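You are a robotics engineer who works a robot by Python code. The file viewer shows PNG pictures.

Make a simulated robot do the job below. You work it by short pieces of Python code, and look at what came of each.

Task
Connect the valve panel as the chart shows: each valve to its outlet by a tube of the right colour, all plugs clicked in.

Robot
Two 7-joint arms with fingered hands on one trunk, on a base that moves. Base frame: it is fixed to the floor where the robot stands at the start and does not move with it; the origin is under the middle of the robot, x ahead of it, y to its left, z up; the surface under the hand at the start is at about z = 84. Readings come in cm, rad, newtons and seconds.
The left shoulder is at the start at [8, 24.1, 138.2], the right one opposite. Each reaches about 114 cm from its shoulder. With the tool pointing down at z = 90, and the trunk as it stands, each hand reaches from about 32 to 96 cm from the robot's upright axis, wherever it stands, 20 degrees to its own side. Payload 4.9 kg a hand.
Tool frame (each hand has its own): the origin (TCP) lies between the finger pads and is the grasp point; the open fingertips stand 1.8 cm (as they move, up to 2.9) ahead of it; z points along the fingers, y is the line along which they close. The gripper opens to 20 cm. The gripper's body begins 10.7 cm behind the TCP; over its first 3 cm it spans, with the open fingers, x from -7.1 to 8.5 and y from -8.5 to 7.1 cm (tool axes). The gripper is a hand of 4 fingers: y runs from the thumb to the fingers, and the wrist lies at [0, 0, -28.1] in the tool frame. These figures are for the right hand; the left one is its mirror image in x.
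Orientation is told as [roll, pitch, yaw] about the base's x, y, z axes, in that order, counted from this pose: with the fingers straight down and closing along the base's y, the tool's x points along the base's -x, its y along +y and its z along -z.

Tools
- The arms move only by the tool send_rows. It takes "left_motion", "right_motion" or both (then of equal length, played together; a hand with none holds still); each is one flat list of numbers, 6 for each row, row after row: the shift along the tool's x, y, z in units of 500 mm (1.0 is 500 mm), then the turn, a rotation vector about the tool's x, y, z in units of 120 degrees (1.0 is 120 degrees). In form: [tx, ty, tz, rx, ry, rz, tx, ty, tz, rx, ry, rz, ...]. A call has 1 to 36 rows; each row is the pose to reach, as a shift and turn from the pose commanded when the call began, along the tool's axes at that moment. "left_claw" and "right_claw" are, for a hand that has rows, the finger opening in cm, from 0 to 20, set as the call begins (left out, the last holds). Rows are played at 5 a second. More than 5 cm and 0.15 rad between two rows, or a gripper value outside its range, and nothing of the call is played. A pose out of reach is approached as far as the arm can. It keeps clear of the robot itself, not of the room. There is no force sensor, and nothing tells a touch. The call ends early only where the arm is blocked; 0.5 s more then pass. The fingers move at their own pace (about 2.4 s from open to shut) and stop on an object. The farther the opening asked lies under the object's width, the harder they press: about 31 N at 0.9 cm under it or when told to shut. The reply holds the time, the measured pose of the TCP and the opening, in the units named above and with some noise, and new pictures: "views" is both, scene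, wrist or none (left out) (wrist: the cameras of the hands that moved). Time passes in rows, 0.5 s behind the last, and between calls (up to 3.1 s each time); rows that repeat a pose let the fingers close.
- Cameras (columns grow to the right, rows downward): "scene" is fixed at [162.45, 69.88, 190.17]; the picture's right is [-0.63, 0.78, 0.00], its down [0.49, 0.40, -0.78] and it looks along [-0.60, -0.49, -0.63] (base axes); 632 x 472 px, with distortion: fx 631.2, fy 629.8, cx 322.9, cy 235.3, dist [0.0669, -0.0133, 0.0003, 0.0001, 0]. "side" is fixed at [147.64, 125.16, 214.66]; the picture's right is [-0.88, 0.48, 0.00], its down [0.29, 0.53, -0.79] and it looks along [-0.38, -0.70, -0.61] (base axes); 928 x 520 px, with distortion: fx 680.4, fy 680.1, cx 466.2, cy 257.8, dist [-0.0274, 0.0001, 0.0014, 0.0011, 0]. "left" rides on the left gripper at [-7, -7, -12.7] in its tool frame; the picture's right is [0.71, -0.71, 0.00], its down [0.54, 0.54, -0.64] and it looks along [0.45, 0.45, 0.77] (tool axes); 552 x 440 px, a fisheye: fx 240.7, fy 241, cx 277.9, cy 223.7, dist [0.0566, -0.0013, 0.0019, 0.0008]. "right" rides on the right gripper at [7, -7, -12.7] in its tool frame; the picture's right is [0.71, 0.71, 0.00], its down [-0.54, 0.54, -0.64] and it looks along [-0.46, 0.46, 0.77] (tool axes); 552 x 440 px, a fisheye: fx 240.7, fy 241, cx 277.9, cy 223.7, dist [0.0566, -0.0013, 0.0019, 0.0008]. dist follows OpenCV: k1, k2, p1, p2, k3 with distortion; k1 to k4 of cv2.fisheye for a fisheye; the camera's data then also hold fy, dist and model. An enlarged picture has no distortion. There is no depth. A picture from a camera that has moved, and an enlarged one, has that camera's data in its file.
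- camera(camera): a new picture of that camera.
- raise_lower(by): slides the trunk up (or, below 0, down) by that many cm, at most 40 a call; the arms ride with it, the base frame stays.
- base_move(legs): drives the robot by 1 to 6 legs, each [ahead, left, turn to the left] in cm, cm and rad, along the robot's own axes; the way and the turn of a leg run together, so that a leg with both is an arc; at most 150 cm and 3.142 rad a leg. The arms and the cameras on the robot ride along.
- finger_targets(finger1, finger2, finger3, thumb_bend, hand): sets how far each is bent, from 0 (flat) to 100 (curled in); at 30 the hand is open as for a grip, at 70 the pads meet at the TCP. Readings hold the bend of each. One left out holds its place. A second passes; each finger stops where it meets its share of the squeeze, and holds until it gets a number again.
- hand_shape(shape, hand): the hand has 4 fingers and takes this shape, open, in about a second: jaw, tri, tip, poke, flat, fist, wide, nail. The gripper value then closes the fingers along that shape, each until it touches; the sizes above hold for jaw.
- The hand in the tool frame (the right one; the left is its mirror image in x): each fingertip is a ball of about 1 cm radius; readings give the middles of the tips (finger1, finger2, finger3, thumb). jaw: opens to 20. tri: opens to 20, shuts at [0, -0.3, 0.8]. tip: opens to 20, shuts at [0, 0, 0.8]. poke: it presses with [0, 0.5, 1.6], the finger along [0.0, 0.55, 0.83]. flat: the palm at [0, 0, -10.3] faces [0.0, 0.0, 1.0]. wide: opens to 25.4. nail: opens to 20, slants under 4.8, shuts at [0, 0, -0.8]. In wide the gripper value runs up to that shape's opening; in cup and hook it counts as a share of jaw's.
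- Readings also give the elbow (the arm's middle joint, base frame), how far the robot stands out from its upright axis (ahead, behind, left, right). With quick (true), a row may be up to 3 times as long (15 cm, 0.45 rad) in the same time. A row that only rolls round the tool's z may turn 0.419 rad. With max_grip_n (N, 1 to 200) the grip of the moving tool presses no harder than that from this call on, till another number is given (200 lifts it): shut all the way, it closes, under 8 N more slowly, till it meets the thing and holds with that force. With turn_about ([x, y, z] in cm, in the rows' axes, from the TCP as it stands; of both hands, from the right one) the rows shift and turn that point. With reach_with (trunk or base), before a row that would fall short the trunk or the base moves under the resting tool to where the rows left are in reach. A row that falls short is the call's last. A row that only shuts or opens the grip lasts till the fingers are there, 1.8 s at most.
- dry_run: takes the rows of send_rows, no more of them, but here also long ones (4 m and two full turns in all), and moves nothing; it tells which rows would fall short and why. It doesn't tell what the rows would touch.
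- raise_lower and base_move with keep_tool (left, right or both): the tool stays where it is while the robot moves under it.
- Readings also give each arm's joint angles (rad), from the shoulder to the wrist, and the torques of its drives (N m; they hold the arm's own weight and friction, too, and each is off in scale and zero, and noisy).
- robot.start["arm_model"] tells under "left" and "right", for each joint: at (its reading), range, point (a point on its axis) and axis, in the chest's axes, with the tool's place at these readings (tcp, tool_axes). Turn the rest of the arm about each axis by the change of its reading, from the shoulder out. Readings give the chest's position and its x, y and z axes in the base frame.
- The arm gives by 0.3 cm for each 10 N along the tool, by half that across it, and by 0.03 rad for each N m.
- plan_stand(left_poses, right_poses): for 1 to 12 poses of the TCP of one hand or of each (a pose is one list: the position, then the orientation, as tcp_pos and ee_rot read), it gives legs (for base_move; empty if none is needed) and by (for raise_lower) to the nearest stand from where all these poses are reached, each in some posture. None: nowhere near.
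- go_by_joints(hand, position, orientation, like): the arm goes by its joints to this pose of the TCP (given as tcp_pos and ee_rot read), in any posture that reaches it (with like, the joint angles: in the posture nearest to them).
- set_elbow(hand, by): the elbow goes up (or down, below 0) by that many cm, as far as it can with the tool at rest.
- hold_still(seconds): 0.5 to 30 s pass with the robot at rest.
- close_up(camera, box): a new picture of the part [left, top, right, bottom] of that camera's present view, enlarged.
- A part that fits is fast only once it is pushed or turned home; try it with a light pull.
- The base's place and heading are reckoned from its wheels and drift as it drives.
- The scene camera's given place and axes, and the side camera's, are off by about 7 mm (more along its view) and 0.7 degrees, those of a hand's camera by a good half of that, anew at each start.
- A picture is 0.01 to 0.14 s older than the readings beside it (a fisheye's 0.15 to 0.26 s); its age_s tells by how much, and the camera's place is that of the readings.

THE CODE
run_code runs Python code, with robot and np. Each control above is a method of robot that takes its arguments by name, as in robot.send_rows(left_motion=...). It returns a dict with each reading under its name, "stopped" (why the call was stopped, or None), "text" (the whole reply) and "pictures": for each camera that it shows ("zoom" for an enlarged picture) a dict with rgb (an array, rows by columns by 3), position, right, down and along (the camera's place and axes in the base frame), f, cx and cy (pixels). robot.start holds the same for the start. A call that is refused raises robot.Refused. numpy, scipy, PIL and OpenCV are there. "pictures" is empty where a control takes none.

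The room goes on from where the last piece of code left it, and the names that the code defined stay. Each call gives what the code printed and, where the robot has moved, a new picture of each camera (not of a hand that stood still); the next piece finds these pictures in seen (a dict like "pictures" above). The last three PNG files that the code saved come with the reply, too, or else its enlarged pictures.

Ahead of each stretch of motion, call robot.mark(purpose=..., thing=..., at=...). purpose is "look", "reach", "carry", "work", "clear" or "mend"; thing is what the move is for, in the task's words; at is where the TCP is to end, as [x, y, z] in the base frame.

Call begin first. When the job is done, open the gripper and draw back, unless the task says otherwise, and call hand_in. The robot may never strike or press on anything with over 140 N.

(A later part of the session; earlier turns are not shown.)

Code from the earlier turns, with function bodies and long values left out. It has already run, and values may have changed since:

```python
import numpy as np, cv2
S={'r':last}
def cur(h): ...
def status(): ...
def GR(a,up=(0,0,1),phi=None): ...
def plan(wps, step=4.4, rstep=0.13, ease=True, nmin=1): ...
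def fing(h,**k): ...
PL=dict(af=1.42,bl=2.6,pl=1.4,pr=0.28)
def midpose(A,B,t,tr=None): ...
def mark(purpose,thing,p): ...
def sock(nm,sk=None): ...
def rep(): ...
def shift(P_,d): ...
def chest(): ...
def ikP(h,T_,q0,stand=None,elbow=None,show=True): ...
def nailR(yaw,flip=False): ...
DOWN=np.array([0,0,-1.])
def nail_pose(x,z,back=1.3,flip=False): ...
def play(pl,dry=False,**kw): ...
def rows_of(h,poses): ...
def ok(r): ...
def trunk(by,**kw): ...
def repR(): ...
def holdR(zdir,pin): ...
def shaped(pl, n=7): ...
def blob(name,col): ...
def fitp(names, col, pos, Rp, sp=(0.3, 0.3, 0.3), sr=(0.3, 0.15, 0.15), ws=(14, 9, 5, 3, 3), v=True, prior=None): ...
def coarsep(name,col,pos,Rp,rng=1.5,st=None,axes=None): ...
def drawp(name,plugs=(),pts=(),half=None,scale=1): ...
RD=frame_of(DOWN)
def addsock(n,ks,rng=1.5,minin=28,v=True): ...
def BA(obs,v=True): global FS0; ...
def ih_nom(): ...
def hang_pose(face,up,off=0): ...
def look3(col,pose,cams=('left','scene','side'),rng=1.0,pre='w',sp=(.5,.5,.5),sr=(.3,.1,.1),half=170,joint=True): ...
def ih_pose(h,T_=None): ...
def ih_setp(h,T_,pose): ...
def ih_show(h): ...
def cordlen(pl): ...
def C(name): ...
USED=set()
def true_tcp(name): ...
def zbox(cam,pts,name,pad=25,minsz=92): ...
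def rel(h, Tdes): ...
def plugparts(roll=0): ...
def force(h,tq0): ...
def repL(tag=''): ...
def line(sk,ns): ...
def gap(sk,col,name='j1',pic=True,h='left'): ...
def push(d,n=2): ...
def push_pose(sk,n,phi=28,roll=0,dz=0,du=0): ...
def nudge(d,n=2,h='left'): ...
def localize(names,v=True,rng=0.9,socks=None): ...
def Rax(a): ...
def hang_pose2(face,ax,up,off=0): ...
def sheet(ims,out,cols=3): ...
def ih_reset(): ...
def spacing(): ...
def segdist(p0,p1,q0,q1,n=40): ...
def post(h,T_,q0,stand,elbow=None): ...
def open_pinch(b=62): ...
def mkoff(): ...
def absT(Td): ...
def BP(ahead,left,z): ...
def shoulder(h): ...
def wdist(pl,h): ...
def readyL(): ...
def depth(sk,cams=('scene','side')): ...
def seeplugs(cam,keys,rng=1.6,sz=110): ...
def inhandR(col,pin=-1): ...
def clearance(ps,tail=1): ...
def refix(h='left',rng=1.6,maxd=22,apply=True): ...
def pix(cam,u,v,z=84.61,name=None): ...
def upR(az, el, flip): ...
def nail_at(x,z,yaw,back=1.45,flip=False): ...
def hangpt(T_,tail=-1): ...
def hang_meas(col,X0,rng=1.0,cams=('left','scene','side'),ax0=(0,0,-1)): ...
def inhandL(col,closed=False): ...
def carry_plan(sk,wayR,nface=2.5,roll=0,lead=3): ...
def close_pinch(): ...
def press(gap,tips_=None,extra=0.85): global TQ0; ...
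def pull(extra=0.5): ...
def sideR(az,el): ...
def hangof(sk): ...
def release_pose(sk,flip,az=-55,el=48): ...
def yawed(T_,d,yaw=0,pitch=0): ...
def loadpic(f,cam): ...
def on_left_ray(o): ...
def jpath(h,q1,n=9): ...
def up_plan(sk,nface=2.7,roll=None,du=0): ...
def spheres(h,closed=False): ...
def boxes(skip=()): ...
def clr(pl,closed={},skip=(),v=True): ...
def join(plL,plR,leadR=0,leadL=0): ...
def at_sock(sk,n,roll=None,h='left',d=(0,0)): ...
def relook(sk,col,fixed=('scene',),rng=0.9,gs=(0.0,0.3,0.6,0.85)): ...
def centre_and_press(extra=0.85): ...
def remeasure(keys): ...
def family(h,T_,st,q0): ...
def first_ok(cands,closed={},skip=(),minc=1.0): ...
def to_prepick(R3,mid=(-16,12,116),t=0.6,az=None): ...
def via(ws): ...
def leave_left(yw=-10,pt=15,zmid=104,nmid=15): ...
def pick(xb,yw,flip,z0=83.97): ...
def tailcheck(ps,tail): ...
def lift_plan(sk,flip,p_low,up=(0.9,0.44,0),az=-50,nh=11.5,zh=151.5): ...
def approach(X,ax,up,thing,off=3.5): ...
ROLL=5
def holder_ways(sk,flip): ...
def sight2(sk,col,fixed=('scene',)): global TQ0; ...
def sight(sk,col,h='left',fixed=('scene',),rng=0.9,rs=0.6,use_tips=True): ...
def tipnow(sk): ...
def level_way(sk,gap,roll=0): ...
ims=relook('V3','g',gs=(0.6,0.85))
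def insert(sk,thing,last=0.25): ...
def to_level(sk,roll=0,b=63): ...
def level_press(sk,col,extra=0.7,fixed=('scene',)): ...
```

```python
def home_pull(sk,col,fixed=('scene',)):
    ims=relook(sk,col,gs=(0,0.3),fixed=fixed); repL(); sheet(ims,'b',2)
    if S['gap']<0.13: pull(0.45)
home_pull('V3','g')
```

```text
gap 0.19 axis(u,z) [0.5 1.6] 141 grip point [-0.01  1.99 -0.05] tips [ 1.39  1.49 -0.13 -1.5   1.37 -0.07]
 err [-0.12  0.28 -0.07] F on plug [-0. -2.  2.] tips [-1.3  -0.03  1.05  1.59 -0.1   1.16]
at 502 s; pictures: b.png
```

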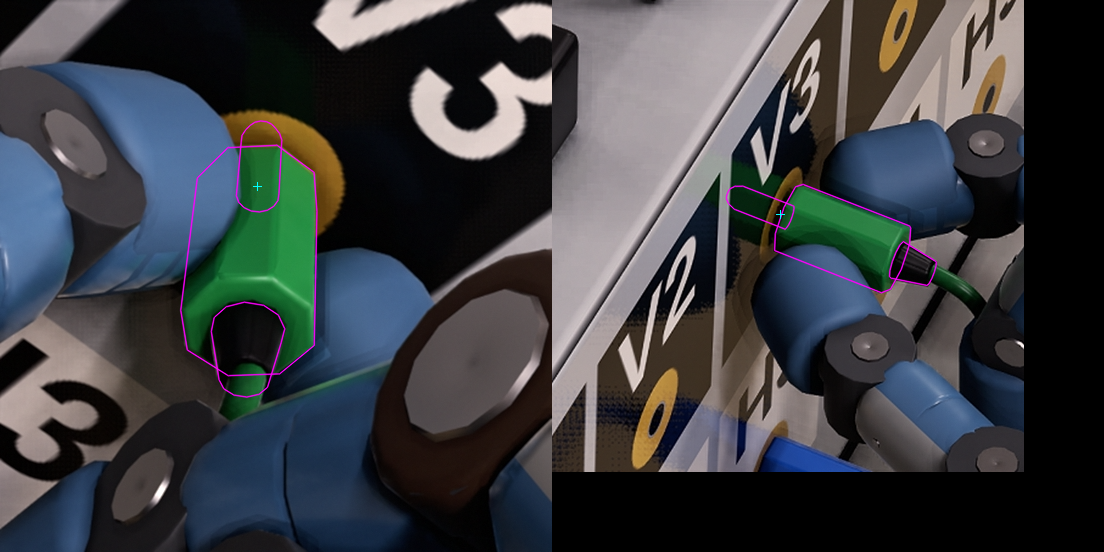

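```python
fing('left',finger1=76,finger3=76); print(S['r']['left_bend'],S['r']['left_fingertips'],spacing())
nudge([0,-0.5,0.04],3); repL('push'); print(spacing())
```

```text
[68.0, 100.0, 67.0, 94.0] [[-1.3, -0.03, 1.05], [-0.02, -2.41, -7.82], [1.51, 0.02, 1.14], [-0.01, 2.79, -3.35]] 2.811885488422315
push err [-0.06  0.45 -0.16] F on plug [ 0. -6.  2.] tips [-1.3  -0.03  1.05  1.51  0.02  1.14]
2.811885488422315
at 508 s; pictures: scene, left, side
```

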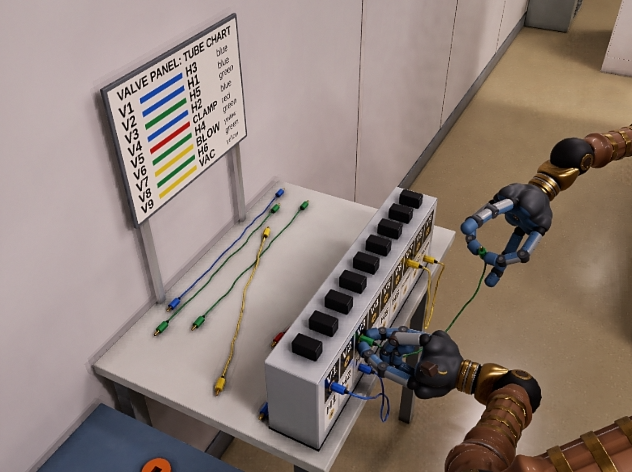

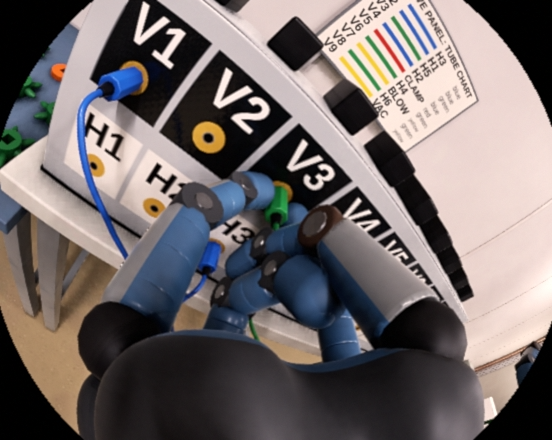

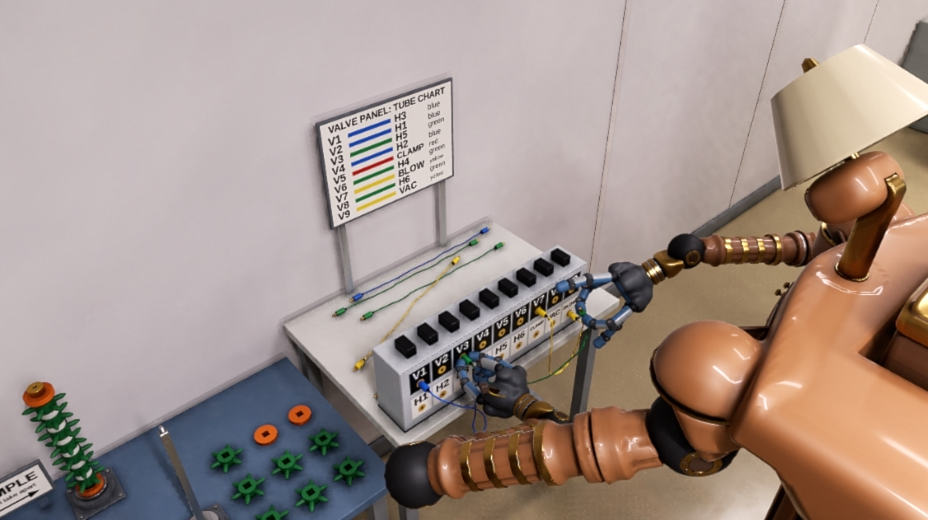

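```python
home_pull('V3','g')
```

```text
gap 0.04 axis(u,z) [-0.5 -0.4] 137 grip point [0.01 1.84 0.02] tips [ 1.32  1.19 -0.05 -1.49  1.11 -0.1 ]
 err [-0.06  0.45 -0.16] F on plug [ 0. -6.  2.] tips [-1.3  -0.03  1.05  1.51  0.02  1.14]
pull 0.79 err [-0.16 -0.2   0.05] F on plug [ 2. 10.  1.] tips [-1.3  -0.03  1.05  1.62  0.02  1.19]
spacing 2.92
at 511 s; pictures: scene, side, b.png
```

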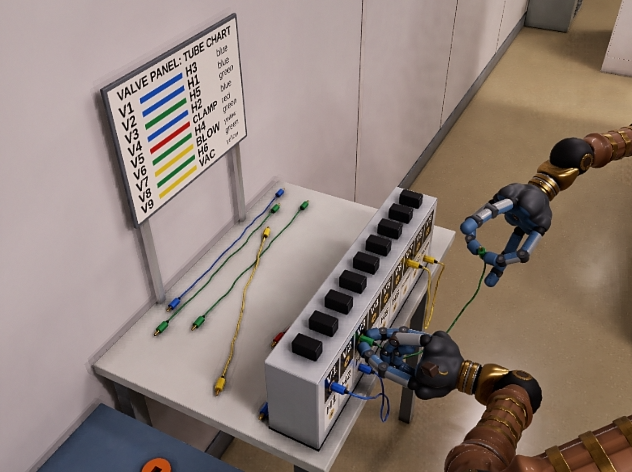

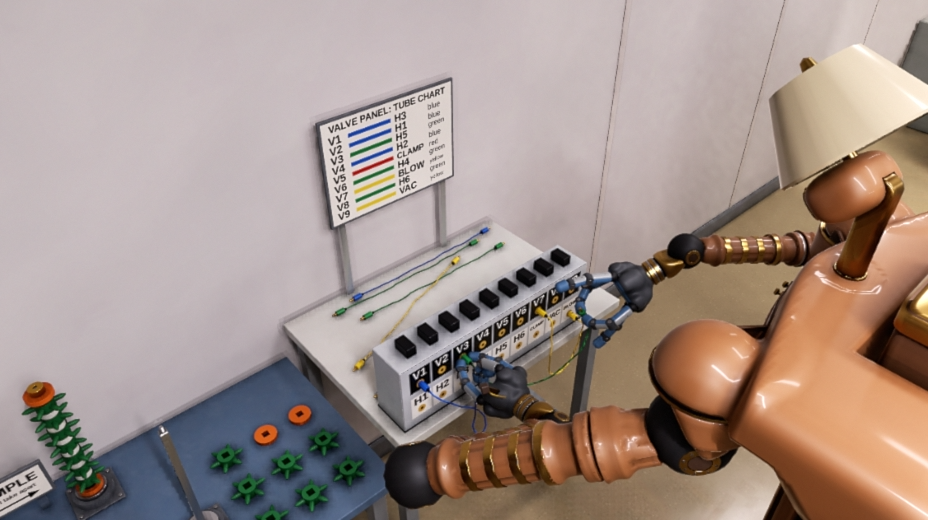

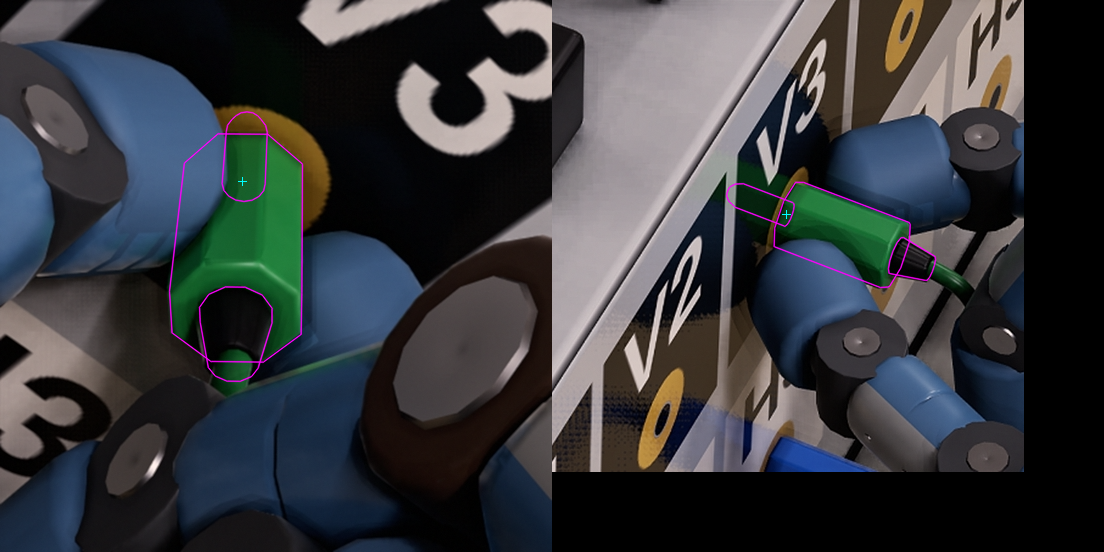

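```python
sheet(depth('V3',('scene',)),'b',1)
def lower_plans(sk,flip):
    u=sock(sk)[0]; TL=cur('left'); TR=cur('right')
    for az,el in ((-55,48),(-40,48)):
        Trel=release_pose(sk,flip,az,el)
        for yw,pt in ((-10,15),(-20,10)):
            Lw=(np.array([u+23,17,65.]),GR(DOWN,[0.85,0.53,0]))
            wL=[yawed(TL,[0.3,8.5,0.8],yw,pt),(np.array([u+11,17,92.]),GR([0.0,-0.45,-0.9],(1,0.1,0))),Lw]
            wR=[(TR[0]+[1,0.5,-6],midpose(TR,Trel,0.12)[1]),(np.array([u-13,17,74.]),midpose(TR,Trel,0.65)[1]),Trel]
            yield plan(dict(left=wL,right=wR),rstep=0.14)
pl=first_ok(lower_plans('V3',False),{'right':True},minc=-0.3); print(pl['right'][-1][0],len(pl['left']),max(np.linalg.norm(p-sock('V3')-[0,3.4,0]) for p,_ in pl['right']))
```

```text
V3 ['scene gap 0.03 ax [-0.4  0.5] n54']
rows 28 every row is in reach
left panel 2.4 (row 0, at [-4.   0.   0.9]); V1 4.6 (row 0, at [-6.   0.  -1.2]); H3 5.7 (row 0, at [ 0.   5.5 -5. ])
right table 3.4 (row 19, at [-12.6   0.   -1. ]); V7 6.2 (row 12, at [-12.6   0.   -1. ]); panel 6.4 (row 18, at [-12.6   0.   -1. ])
hands 12.8 (row 3)
candidate 0
[ 9.82  5.97 54.75] 28 42.97963302425631
at 518 s; pictures: scene, side, b.png
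```

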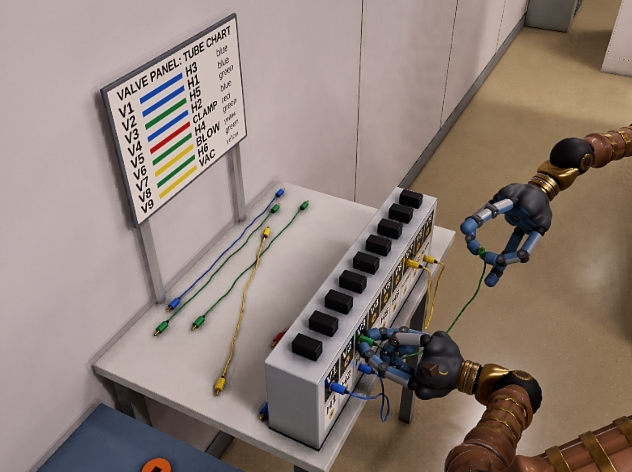

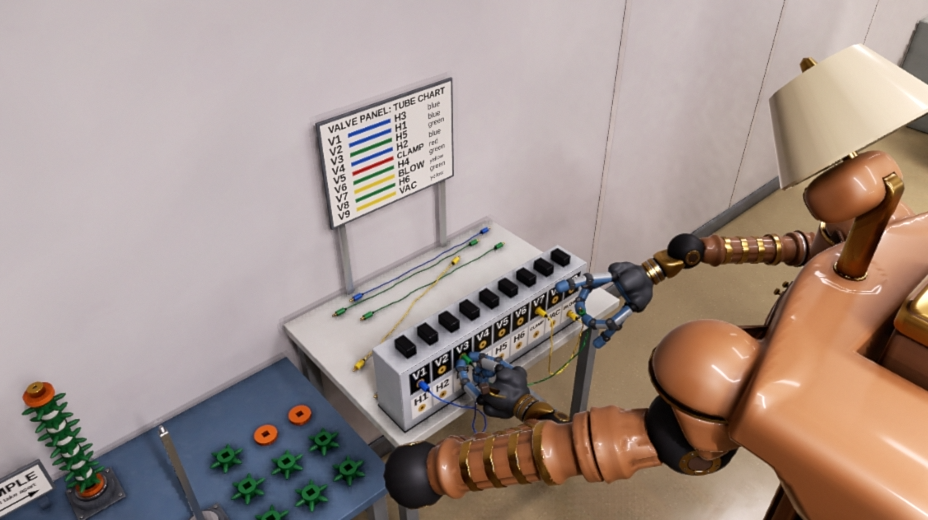

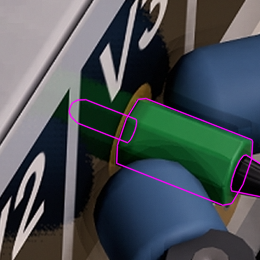

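```python
USED.add('V3')
PAIRS={'V1':'H3','V2':'H1','V3':'H5','V4':'H2','V5':'H7','V6':'H4','V7':'H9','V8':'H6','V9':'H8'}
def loops(pl,h='right',closed=True):
    Sx,Sr=spheres(h,closed); W=np.array([Sx@R.T+p for p,R in pl[h]]); o=[]
    for v,k in PAIRS.items():
        if v in USED and k in USED:
            us=sorted([sock(v)[0],sock(k)[0]]); lo=np.array([us[0]-1.5,0,67]); hi=np.array([us[1]+1.5,8.5,98])
            d=np.linalg.norm(np.maximum(0,np.maximum(lo-W,W-hi)),axis=2)-Sr; i,j=np.unravel_index(np.argmin(d),d.shape); o.append((round(float(d[i,j]),1),v,int(i)))
    print(h,'to tubes',sorted(o)[:3]); return min(o)[0]
def lower_plans(sk,flip):
    u=sock(sk)[0]; TL=cur('left'); TR=cur('right')
    for az,el in ((-60,48),(-45,48)):
        Trel=release_pose(sk,flip,az,el)
        for yw,pt in ((-10,15),(-20,10)):
            Lw=(np.array([u+23,18,65.]),GR(DOWN,[0.85,0.53,0]))
            wL=[yawed(TL,[0.3,8.5,0.8],yw,pt),(np.array([u+8,18,95.]),GR([0.0,-0.6,-0.8],(1,0.1,0.1))),(np.array([u+20,19,76.]),midpose((0,GR(DOWN,[1,0.1,0])),Lw,0.7)[1]),Lw]
            wR=[(TR[0]+[1,1.5,-6],midpose(TR,Trel,0.08)[1]),(np.array([u-16,21,80.]),midpose(TR,Trel,0.45)[1]),(np.array([u-9,17,60.]),midpose(TR,Trel,0.92)[1]),Trel]
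            yield plan(dict(left=wL,right=wR),rstep=0.14)
pl=first_ok(lower_plans('V3',False),{'right':True},minc=-0.3); print(len(pl['left']),max(np.linalg.norm(p-sock('V3')-[0,3.4,0]) for p,_ in pl['right'])); loops(pl); loops(pl,'left',False)
```

```text
rows 30 every row is in reach
left V3 1.7 (row 0, at [4.  0.  0.9]); panel 2.4 (row 0, at [-4.   0.   0.9]); V1 4.6 (row 0, at [-6.   0.  -1.2])
right table 7.2 (row 20, at [-12.6   0.   -1. ]); V7 10.3 (row 15, at [-12.6   0.   -1. ]); panel 10.6 (row 19, at [-12.6   0.   -1. ])
hands 13.4 (row 3)
candidate 0
30 43.01281815568001
right to tubes [(1.5, 'V1', 29), (3.2, 'V7', 23)]
left to tubes [(-1.3, 'V1', 0), (16.0, 'V7', 0)]
at 523 s; pictures: scene, side
```

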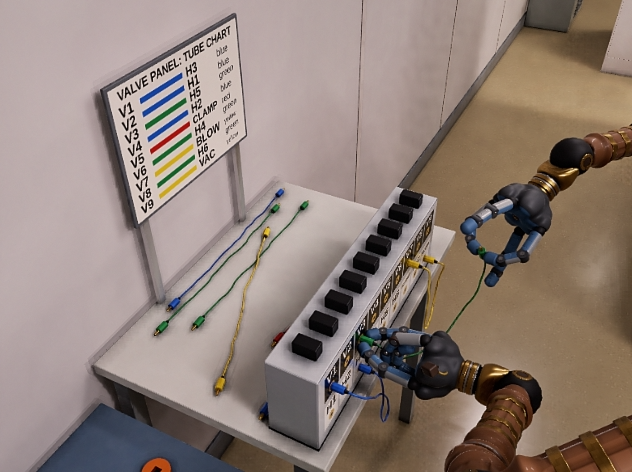

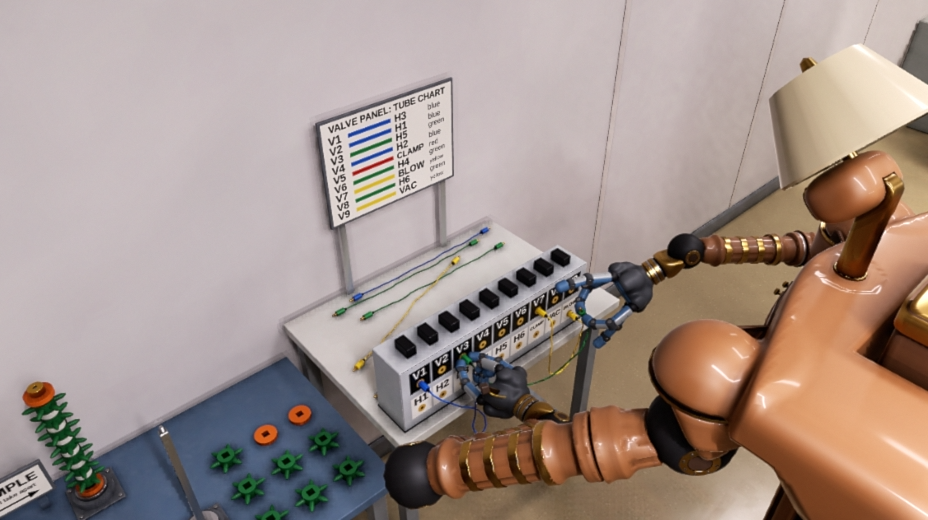

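```python
mark('clear','green tube',pl['left'][-1][0]); open_pinch(59); mark('carry','green tube',pl['right'][-1][0]); play(pl); status(); repR()
```

```text
bend [59.0, 100.0, 58.0, 93.0] spacing 7.42
t 533.5 base [-0.36 70.51] -90.0 chest z 138.33
left tcp [35.71 17.96 64.79] err [-0.08 -0.04 -0.21] [0.26 0.02 0.07] elbow [ 62.02  50.83 117.67] q [ 1.32  1.17 -2.54  1.39  0.04  0.43  0.71] bend [59.0, 100.0, 59.0, 93.0]
right tcp [ 9.75  6.19 54.5 ] err [ 0.16 -0.05 -0.25] [-0.02 -0.08 -0.03] elbow [-11.4   56.99  95.77] q [ 1.7  -0.27 -1.87  1.06  0.06 -0.46 -0.48] bend [26.0, 73.0, 26.0, 63.0]
tcp [ 9.75  6.19 54.5 ] err [ 0.16 -0.05 -0.25] tips z [54.08 56.06 54.04 54.11] [ 0.02  1.46 -0.78  0.   -1.43 -0.76] open 1.06 tq [ -1.07 -14.48  -3.45  11.51   0.24   1.2    0.  ]
at 534 s; pictures: scene, right, left, side
```

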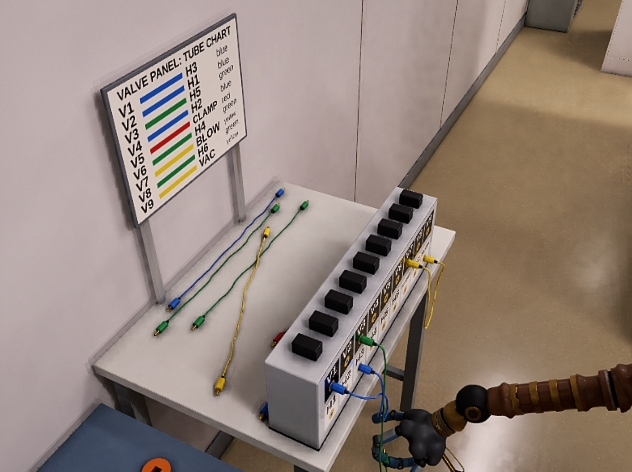

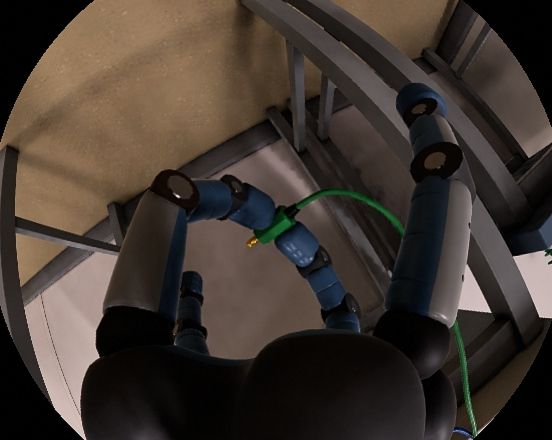

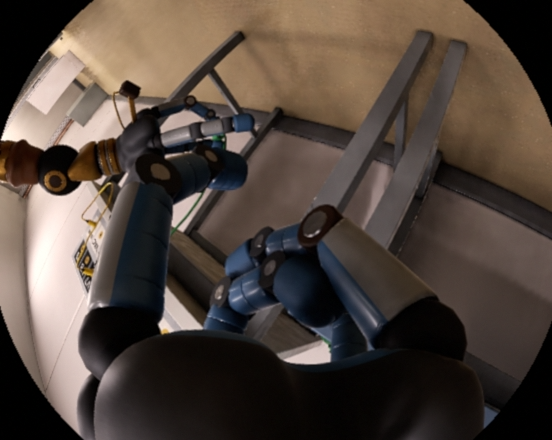

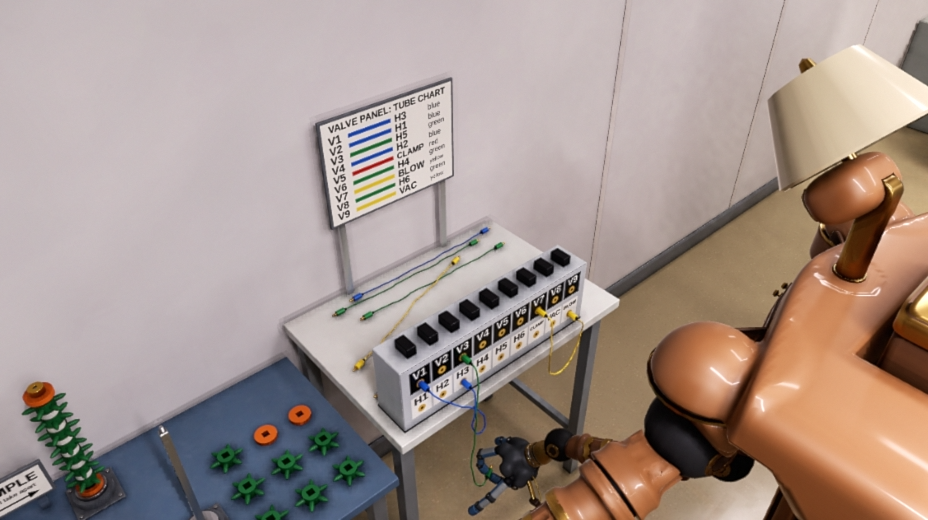

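```python
def release_plans(sk,up):
    u=sock(sk)[0]; T0=cur('right'); zt=T0[1][:,2]; HG=hangof(sk)+[0,1.5,0]
    for P2,R2 in (((u-26,16,66),upR(-22,32,True)),((u-24,17,64),upR(-35,35,True))):
        plR=[T0]*3+plan({'right':[(T0[0]-zt*4+[0,1,-1],T0[1]),(np.array([u-14,14,59.]),midpose(T0,(0,R2),0.4)[1]),(np.array(P2,float),R2)]},rstep=0.14)['right']
        plL=plan({'left':[hang_pose(HG,up,7.5)]},step=3.0)['left']
        yield join(plL,plR,leadR=max(7,len(plR)-len(plL)))
UPH=np.array([0.8,0.6,0]); pl=first_ok(release_plans('V3',UPH)); HG=hangof('V3')+[0,1.5,0]
if pl: loops(pl,'right',False); loops(pl,'left',False); mark('clear','green tube',pl['right'][-1][0]); play(pl,right_claw=4.0); status()
```

```text
rows 16 every row is in reach
left legL 5.7 (row 15, at [ 7.3  0.  -4.5]); blue 8.6 (row 9, at [ 7.3  0.  -4.5]); gears 15.4 (row 8, at [ 7.3  0.  -4.5])
right table 9.4 (row 14, at [14.6  0.  -1. ]); panel 13.2 (row 14, at [14.6  0.  -1. ]); legL 14.4 (row 0, at [14.6  0.  -1. ])
hands 12.9 (row 3)
candidate 0
right to tubes [(1.3, 'V7', 10), (1.5, 'V1', 0)]
left to tubes [(4.7, 'V1', 11), (30.8, 'V7', 15)]
t 539.3 base [-0.36 70.51] -90.0 chest z 138.43
left tcp [19.11 10.58 51.05] err [-0.24 -0.04 -0.11] [ 0.16 -0.03 -0.05] elbow [ 45.73  44.77 103.54] q [ 1.    0.74 -2.3   0.93  0.06  0.35  0.67] bend [59.0, 100.0, 59.0, 92.0]
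right tcp [-13.07  15.62  65.88] err [ 0.14 -0.38 -0.12] [-0.14 -0.17  0.18] elbow [-49.39  58.15 101.31] q [ 1.53  0.65 -2.16  1.46  1.8  -0.63  0.  ] bend [0.0, 67.0, 0.0, 57.0]
at 539 s; pictures: scene, right, left, side
```

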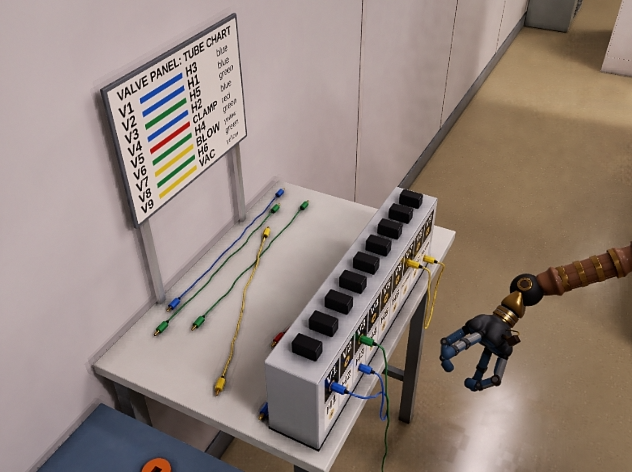

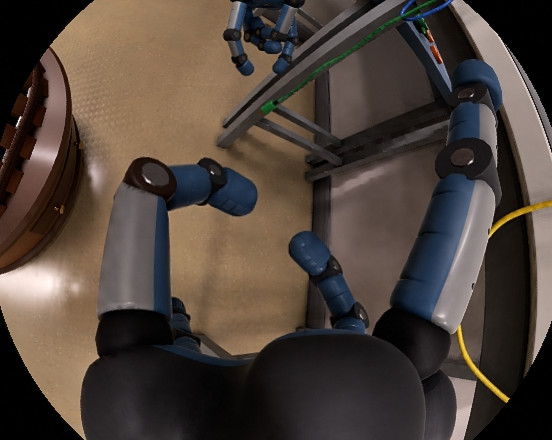

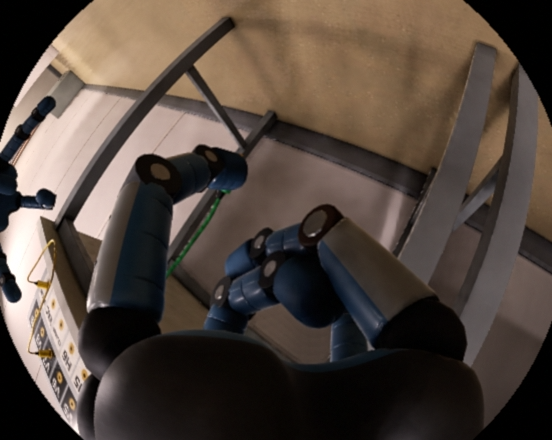

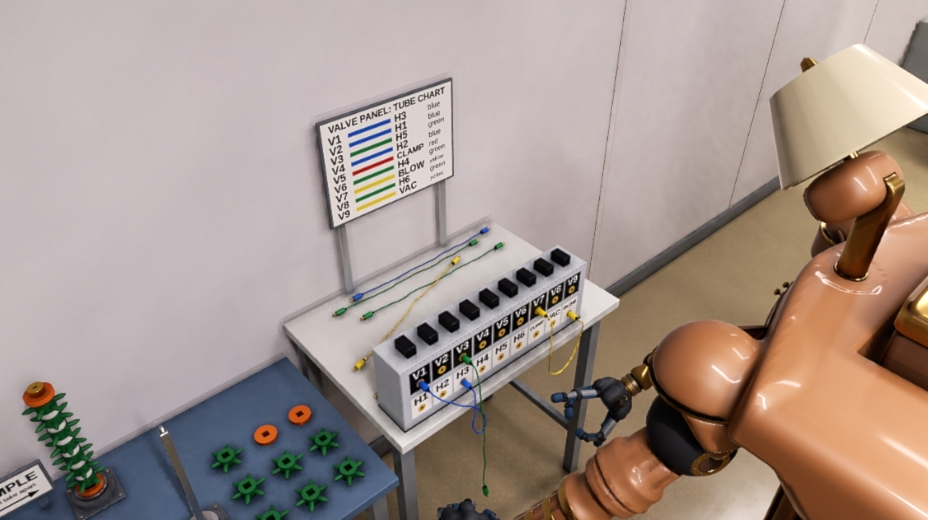

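```python
o=look3('g',(HG,RD),cams=('left','right','side'),rng=3.5)
```

```text
['wleft'] [11.39  5.85 52.15] axis [-0.08  0.07 -0.99] d [0.13 0.08 0.08] [-0.2 -4.   4.8] ['32/156']
['wright'] [11.83  7.02 47.52] axis [-0.07  0.16 -0.98] d [-0.19  0.13  0.19] [ 4.  -9.1  4.6] ['58/70']
['wside'] [11.02  7.53 48.7 ] axis [-0.07  0.14 -0.99] d [0.1  0.12 0.22] [-9.9 -8.4  3.2] ['71/74']
tri [11.38  7.73 50.58] [2.04 1.75 0.73]
at 539 s; pictures: a.png
```

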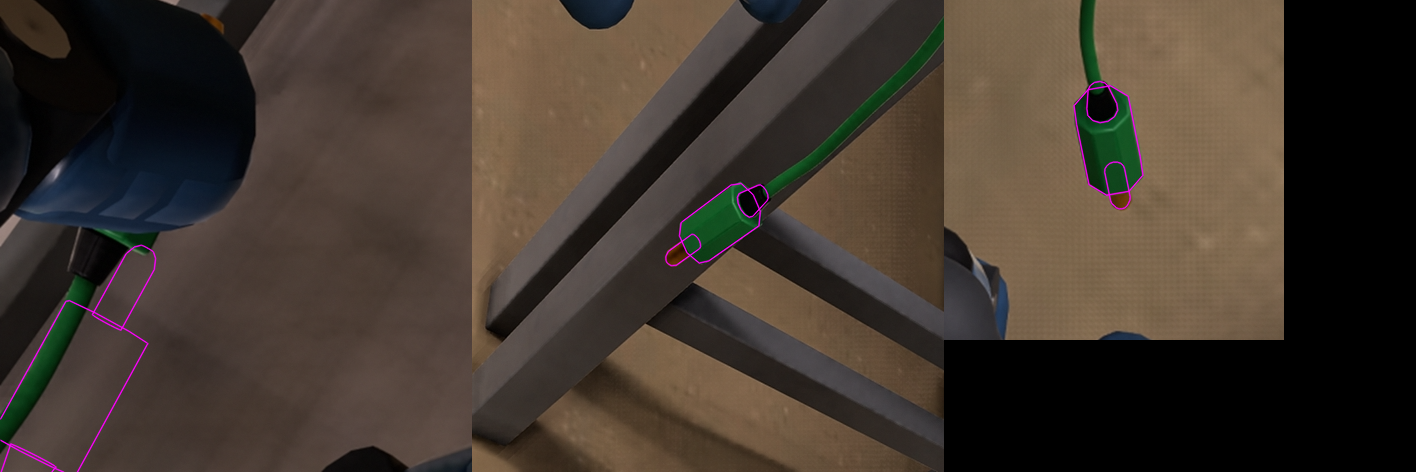

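```python
o=look3('g',(np.array([10.7,7.2,48.2]),Rax([-0.07,0.15,-1])),cams=('right','side'),rng=1.2)
X=o['X']; ax=(o['wright'][1][:,0]+o['wside'][1][:,0])/2
p2=first_ok([plan({'left':[hang_pose2(X,ax,UPH,3.0)]},step=2.6)])
if p2: mark('reach','green tube',hang_pose2(X,ax,UPH,0)[0]); play(p2); status()
```

```text
['wright'] [11.07  7.49 48.38] axis [-0.07  0.16 -0.99] d [ 0.   -0.01  0.05] [-1.9 -0.5 -0.2] ['66/71']
['wside'] [10.74  7.25 48.1 ] axis [-0.07  0.15 -0.99] d [ 0.06 -0.   -0.01] [-9.9 -0.2 -0.2] ['69/74']
tri [10.96  7.52 48.52] [0.05 0.05]
rows 4 every row is in reach
left legL 5.7 (row 0, at [ 7.3  0.  -4.5]); blue 11.4 (row 0, at [  4.   0. -13.]); table 14.8 (row 3, at [  0.   0. -28.])
candidate 0
t 540.9 base [-0.36 70.51] -90.0 chest z 138.43
left tcp [13.88  9.36 50.89] err [-0.2   0.   -0.06] [-0.09 -0.03  0.13] elbow [ 42.54  39.93 104.74] q [ 0.78  0.78 -2.32  0.86  0.14  0.39  0.89] bend [59.0, 100.0, 59.0, 93.0]
right tcp [-13.11  15.62  65.88] err [ 0.1  -0.38 -0.12] [-0.16 -0.16  0.13] elbow [-49.39  58.15 101.31] q [ 1.53  0.65 -2.16  1.46  1.8  -0.63  0.01] bend [0.0, 67.0, 0.0, 57.0]
at 541 s; pictures: scene, left, side, a.png
```

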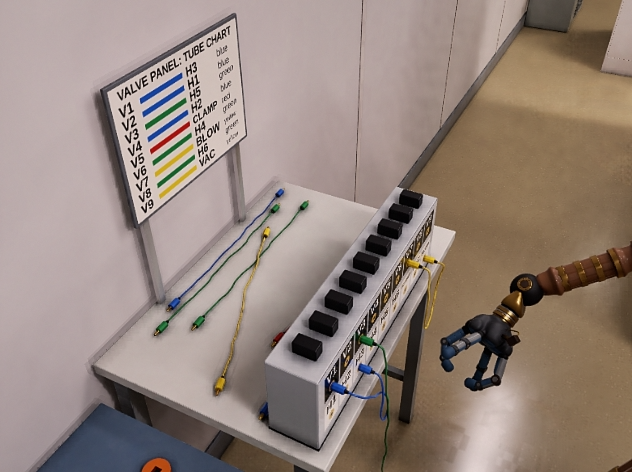

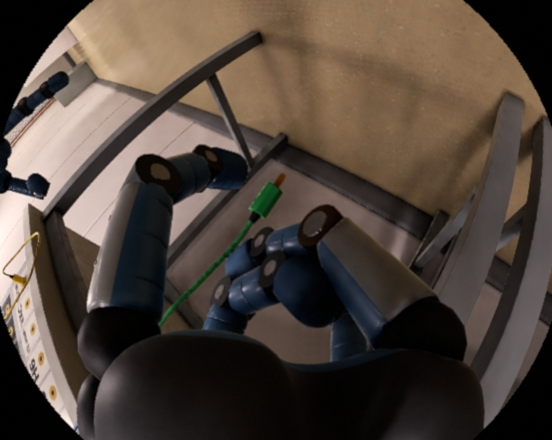

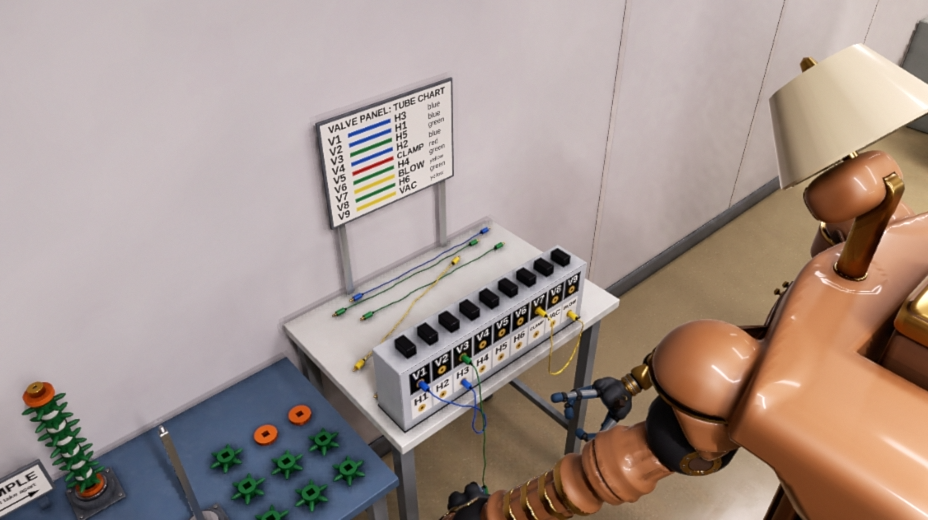

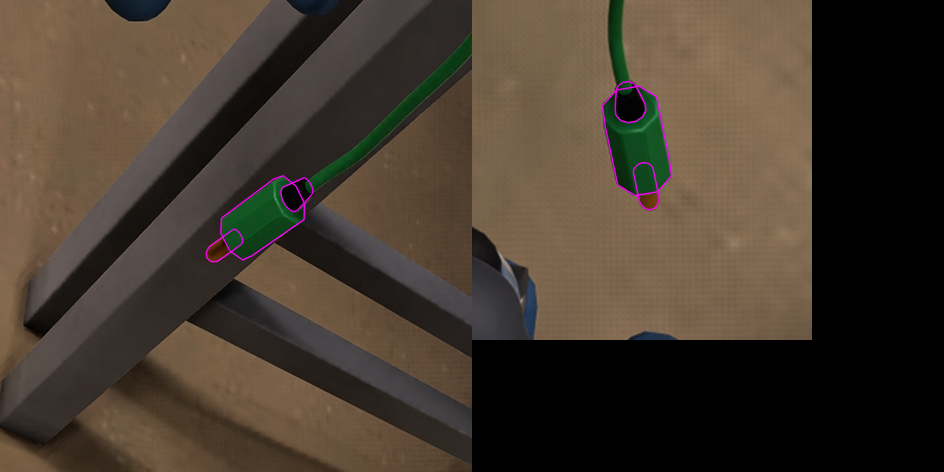

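```python
X1=X; o=look3('g',(X,Rax(ax)),cams=('left','right'),rng=1.0); X=on_left_ray(o); print(X)
if np.linalg.norm(X-X1)<0.7: approach(X,ax,UPH,'green tube',off=1.5)
```

```text
['wleft'] [11.01  6.94 48.34] axis [-0.05  0.19 -0.98] d [ 0.11  0.24 -0.4 ] [-10.4  -1.9  -1. ] ['165/179']
['wright'] [10.97  7.43 48.54] axis [-0.06  0.15 -0.99] d [ 0.   -0.01 -0.04] [-2.3  0.3 -0.2] ['66/70']
tri [11.17  7.28 48.41] [0.08 0.08]
[11.2   7.24 48.46]
rows 3 every row is in reach
left legL 7.2 (row 1, at [  4.   0. -13.]); blue 11.0 (row 2, at [  0.   0. -28.]); table 13.2 (row 2, at [  0.   0. -28.])
candidate 0
t 541.8 base [-0.36 70.51] -90.0 chest z 138.31
left tcp [11.94  7.3  50.85] err [0.03 0.01 0.08] [-0.02 -0.12 -0.  ] elbow [ 40.04  38.17 104.15] q [ 0.68  0.76 -2.27  0.78  0.15  0.41  0.92] bend [59.0, 100.0, 59.0, 93.0]
right tcp [-13.12  15.61  65.88] err [ 0.09 -0.39 -0.12] [-0.16 -0.16  0.13] elbow [-49.3   58.06 101.33] q [ 1.53  0.65 -2.16  1.47  1.8  -0.63  0.01] bend [0.0, 67.0, 0.0, 57.0]
at 542 s; pictures: scene, left, side, a.png
```

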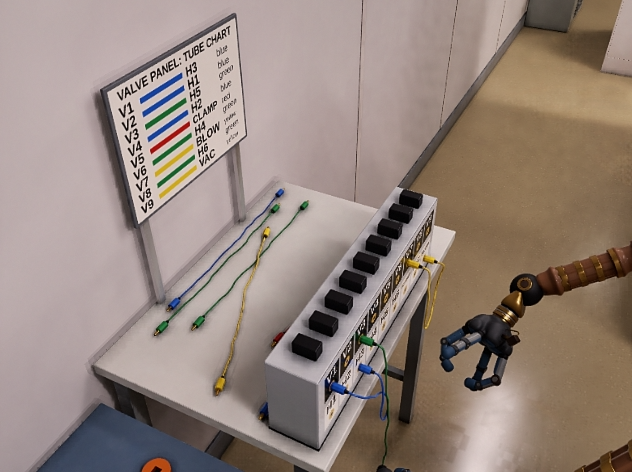

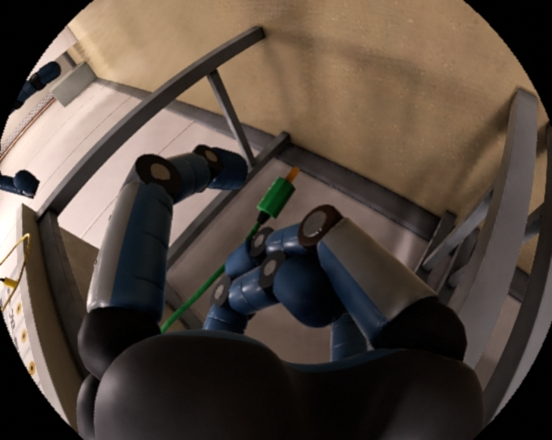

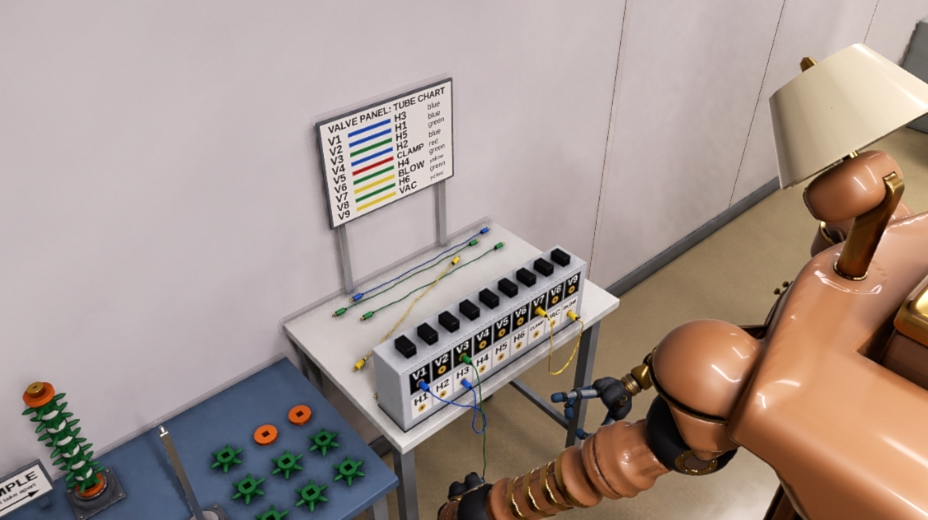

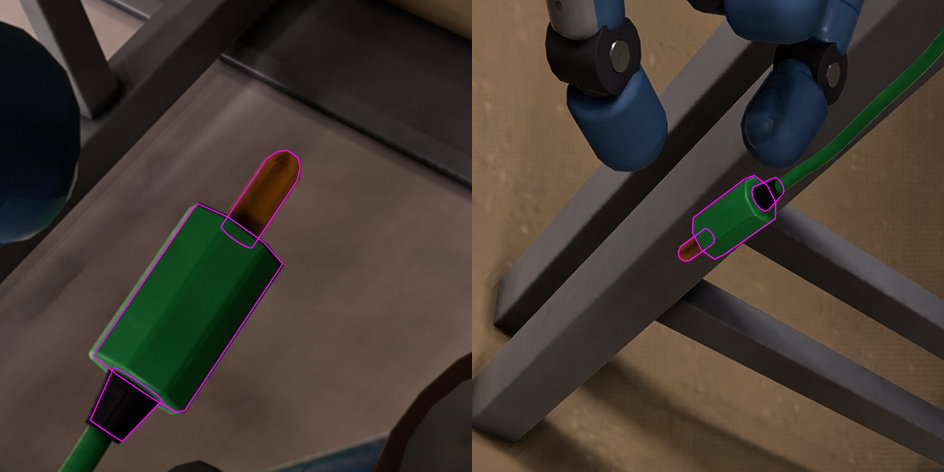

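```python
im=inhandL('g'); sheet([im],'a',1); ih_reset(); ROLL=-3
def up_plans(sk,du=0):
    u=sock(sk)[0]; plL=up_plan(sk,nface=2.6,du=du)
    for P2,R2 in (((u-27,17,100),upR(-22,28,True)),((u-26,17,88),upR(-22,32,True))):
        yield join(plL,plan({'right':[(np.array([u-22,19,78.]),midpose(cur('right'),(0,R2),0.4)[1]),(np.array(P2,float),R2)]},step=3.5)['right'],leadR=2)
pl=first_ok(up_plans('H5'),{'left':True}); loops(pl,'right',False); loops(pl,'left',True)
```

```text
left face from pinch (ax,left,up) [ 1.67  0.06 -0.16] axis left/up deg [0.1 0.9]
edges 190
rows 25 every row is in reach
left panel 3.4 (row 24, at [ 0.  -4.5 -5. ]); table 4.4 (row 24, at [1.5 0.  0.9]); legL 7.2 (row 0, at [  4.   0. -13.])
right table 9.8 (row 0, at [14.6  0.  -1. ]); H9 10.4 (row 7, at [ 0.   6.3 -4.6]); panel 11.5 (row 12, at [ 0.   6.3 -4.6])
hands 15.8 (row 24)
candidate 0
right to tubes [(2.2, 'V7', 0), (18.9, 'V1', 0)]
left to tubes [(1.1, 'V1', 2), (4.1, 'V7', 24)]
at 542 s; pictures: scene, side, a.png
```

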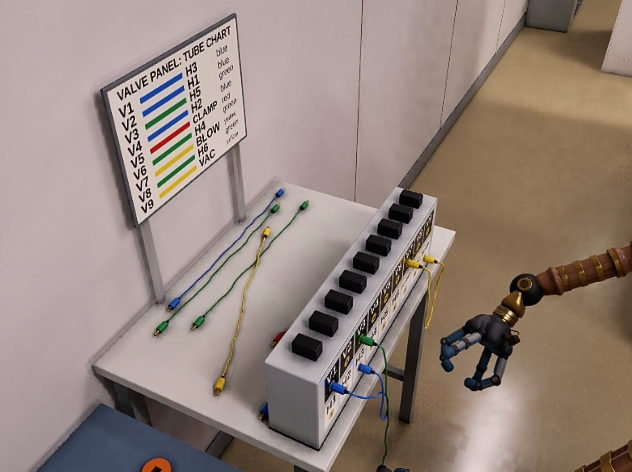

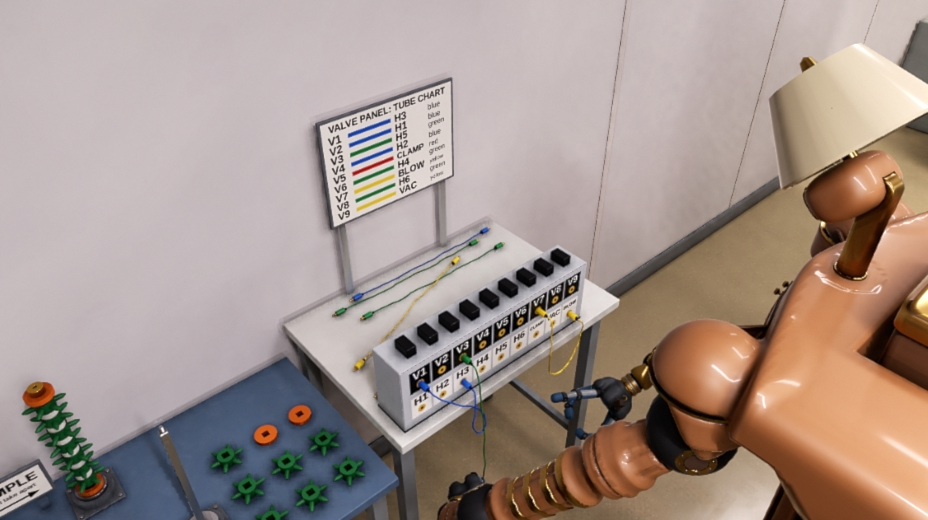

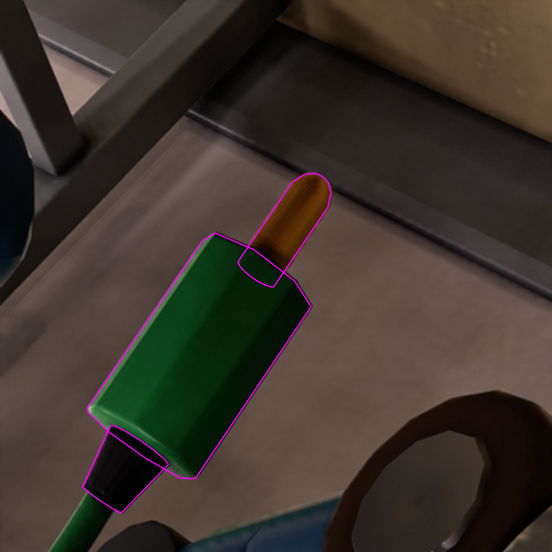

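```python
if close_pinch():
    mark('carry','green tube',pl['left'][-1][0]); play(pl,right_claw=2.8); status(); print(spacing())
```

```text
bend [67.0, 100.0, 66.0, 92.0] spacing 3.27
t 549.2 base [-0.36 70.51] -90.0 chest z 138.13
left tcp [-0.16  4.89 90.25] err [-0.12 -0.28  0.31] [0.04 0.19 0.09] elbow [ 30.87  18.28 138.11] q [ 0.23  1.63 -2.27  2.    0.62 -1.25 -0.99] bend [68.0, 100.0, 65.0, 92.0]
right tcp [-27.12  16.86  99.75] err [-0.12 -0.14 -0.25] [ 0.03 -0.    0.04] elbow [-64.89  64.61 119.03] q [ 1.72  1.16 -1.93  2.08  2.   -0.8   0.39] bend [0.0, 70.0, 0.0, 59.0]
2.828586219297549
at 549 s; pictures: scene, right, left, side
```

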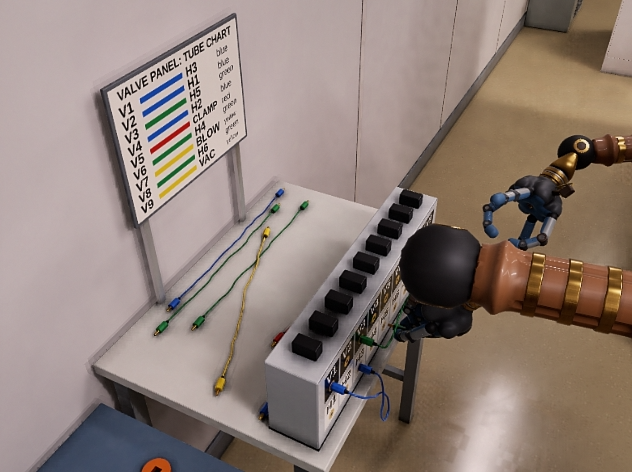

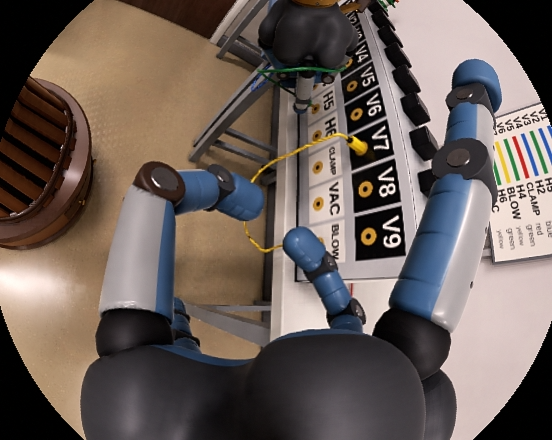

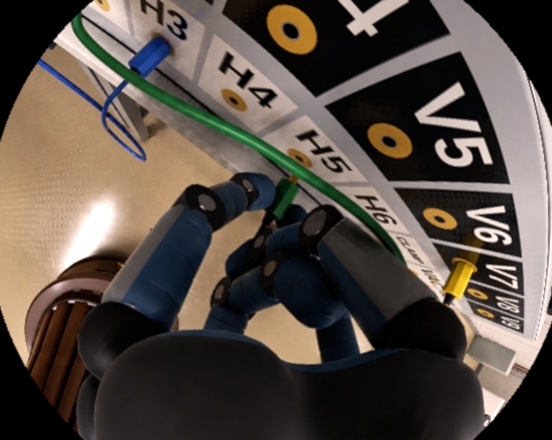

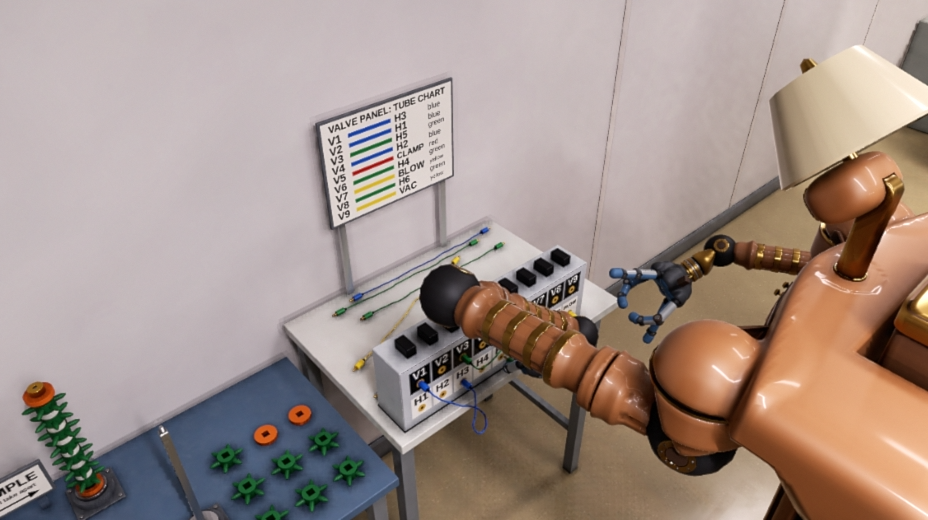

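```python
sight2('H5','g',('scene','right'))
```

```text
left [('H5', 49), ('V4', 60), ('V5', 60), ('V6', 56), ('H4', 41)] shift [-0.09 -0.18  0.26] rot [ 0.05 -0.01 -0.03] res 0.4
scene [('V4', 60), ('H4', 24), ('H5', 49), ('H6', 58)] shift [-0.   -0.02  0.01] rot [ 0. -0.  0.] res 0.3
right [('V5', 60), ('V6', 60), ('H5', 55), ('H6', 48), ('V5', 51), ('V6', 58), ('V8', 58), ('H7', 58), ('H8', 55)] shift [-0.12 -0.11  0.06] rot [-0.03  0.05 -0.05] res 0.4
left face from pinch (ax,left,up) [ 1.91 -0.09 -0.14] axis left/up deg [ 0.8 -0.7]
edges [np.int64(108), np.int64(70), np.int64(30)]
tip - socket (u,n,z) [-0.39  0.77  0.43] face [-0.41  2.22  0.45] axis err deg (u,z) [ 0.9 -0.8]
tips [-1.21 -0.06  1.05  1.61  0.08  1.22] left by tips -0.20
off [-0.2  -0.19  0.11]
at 549 s; pictures: a.png
```

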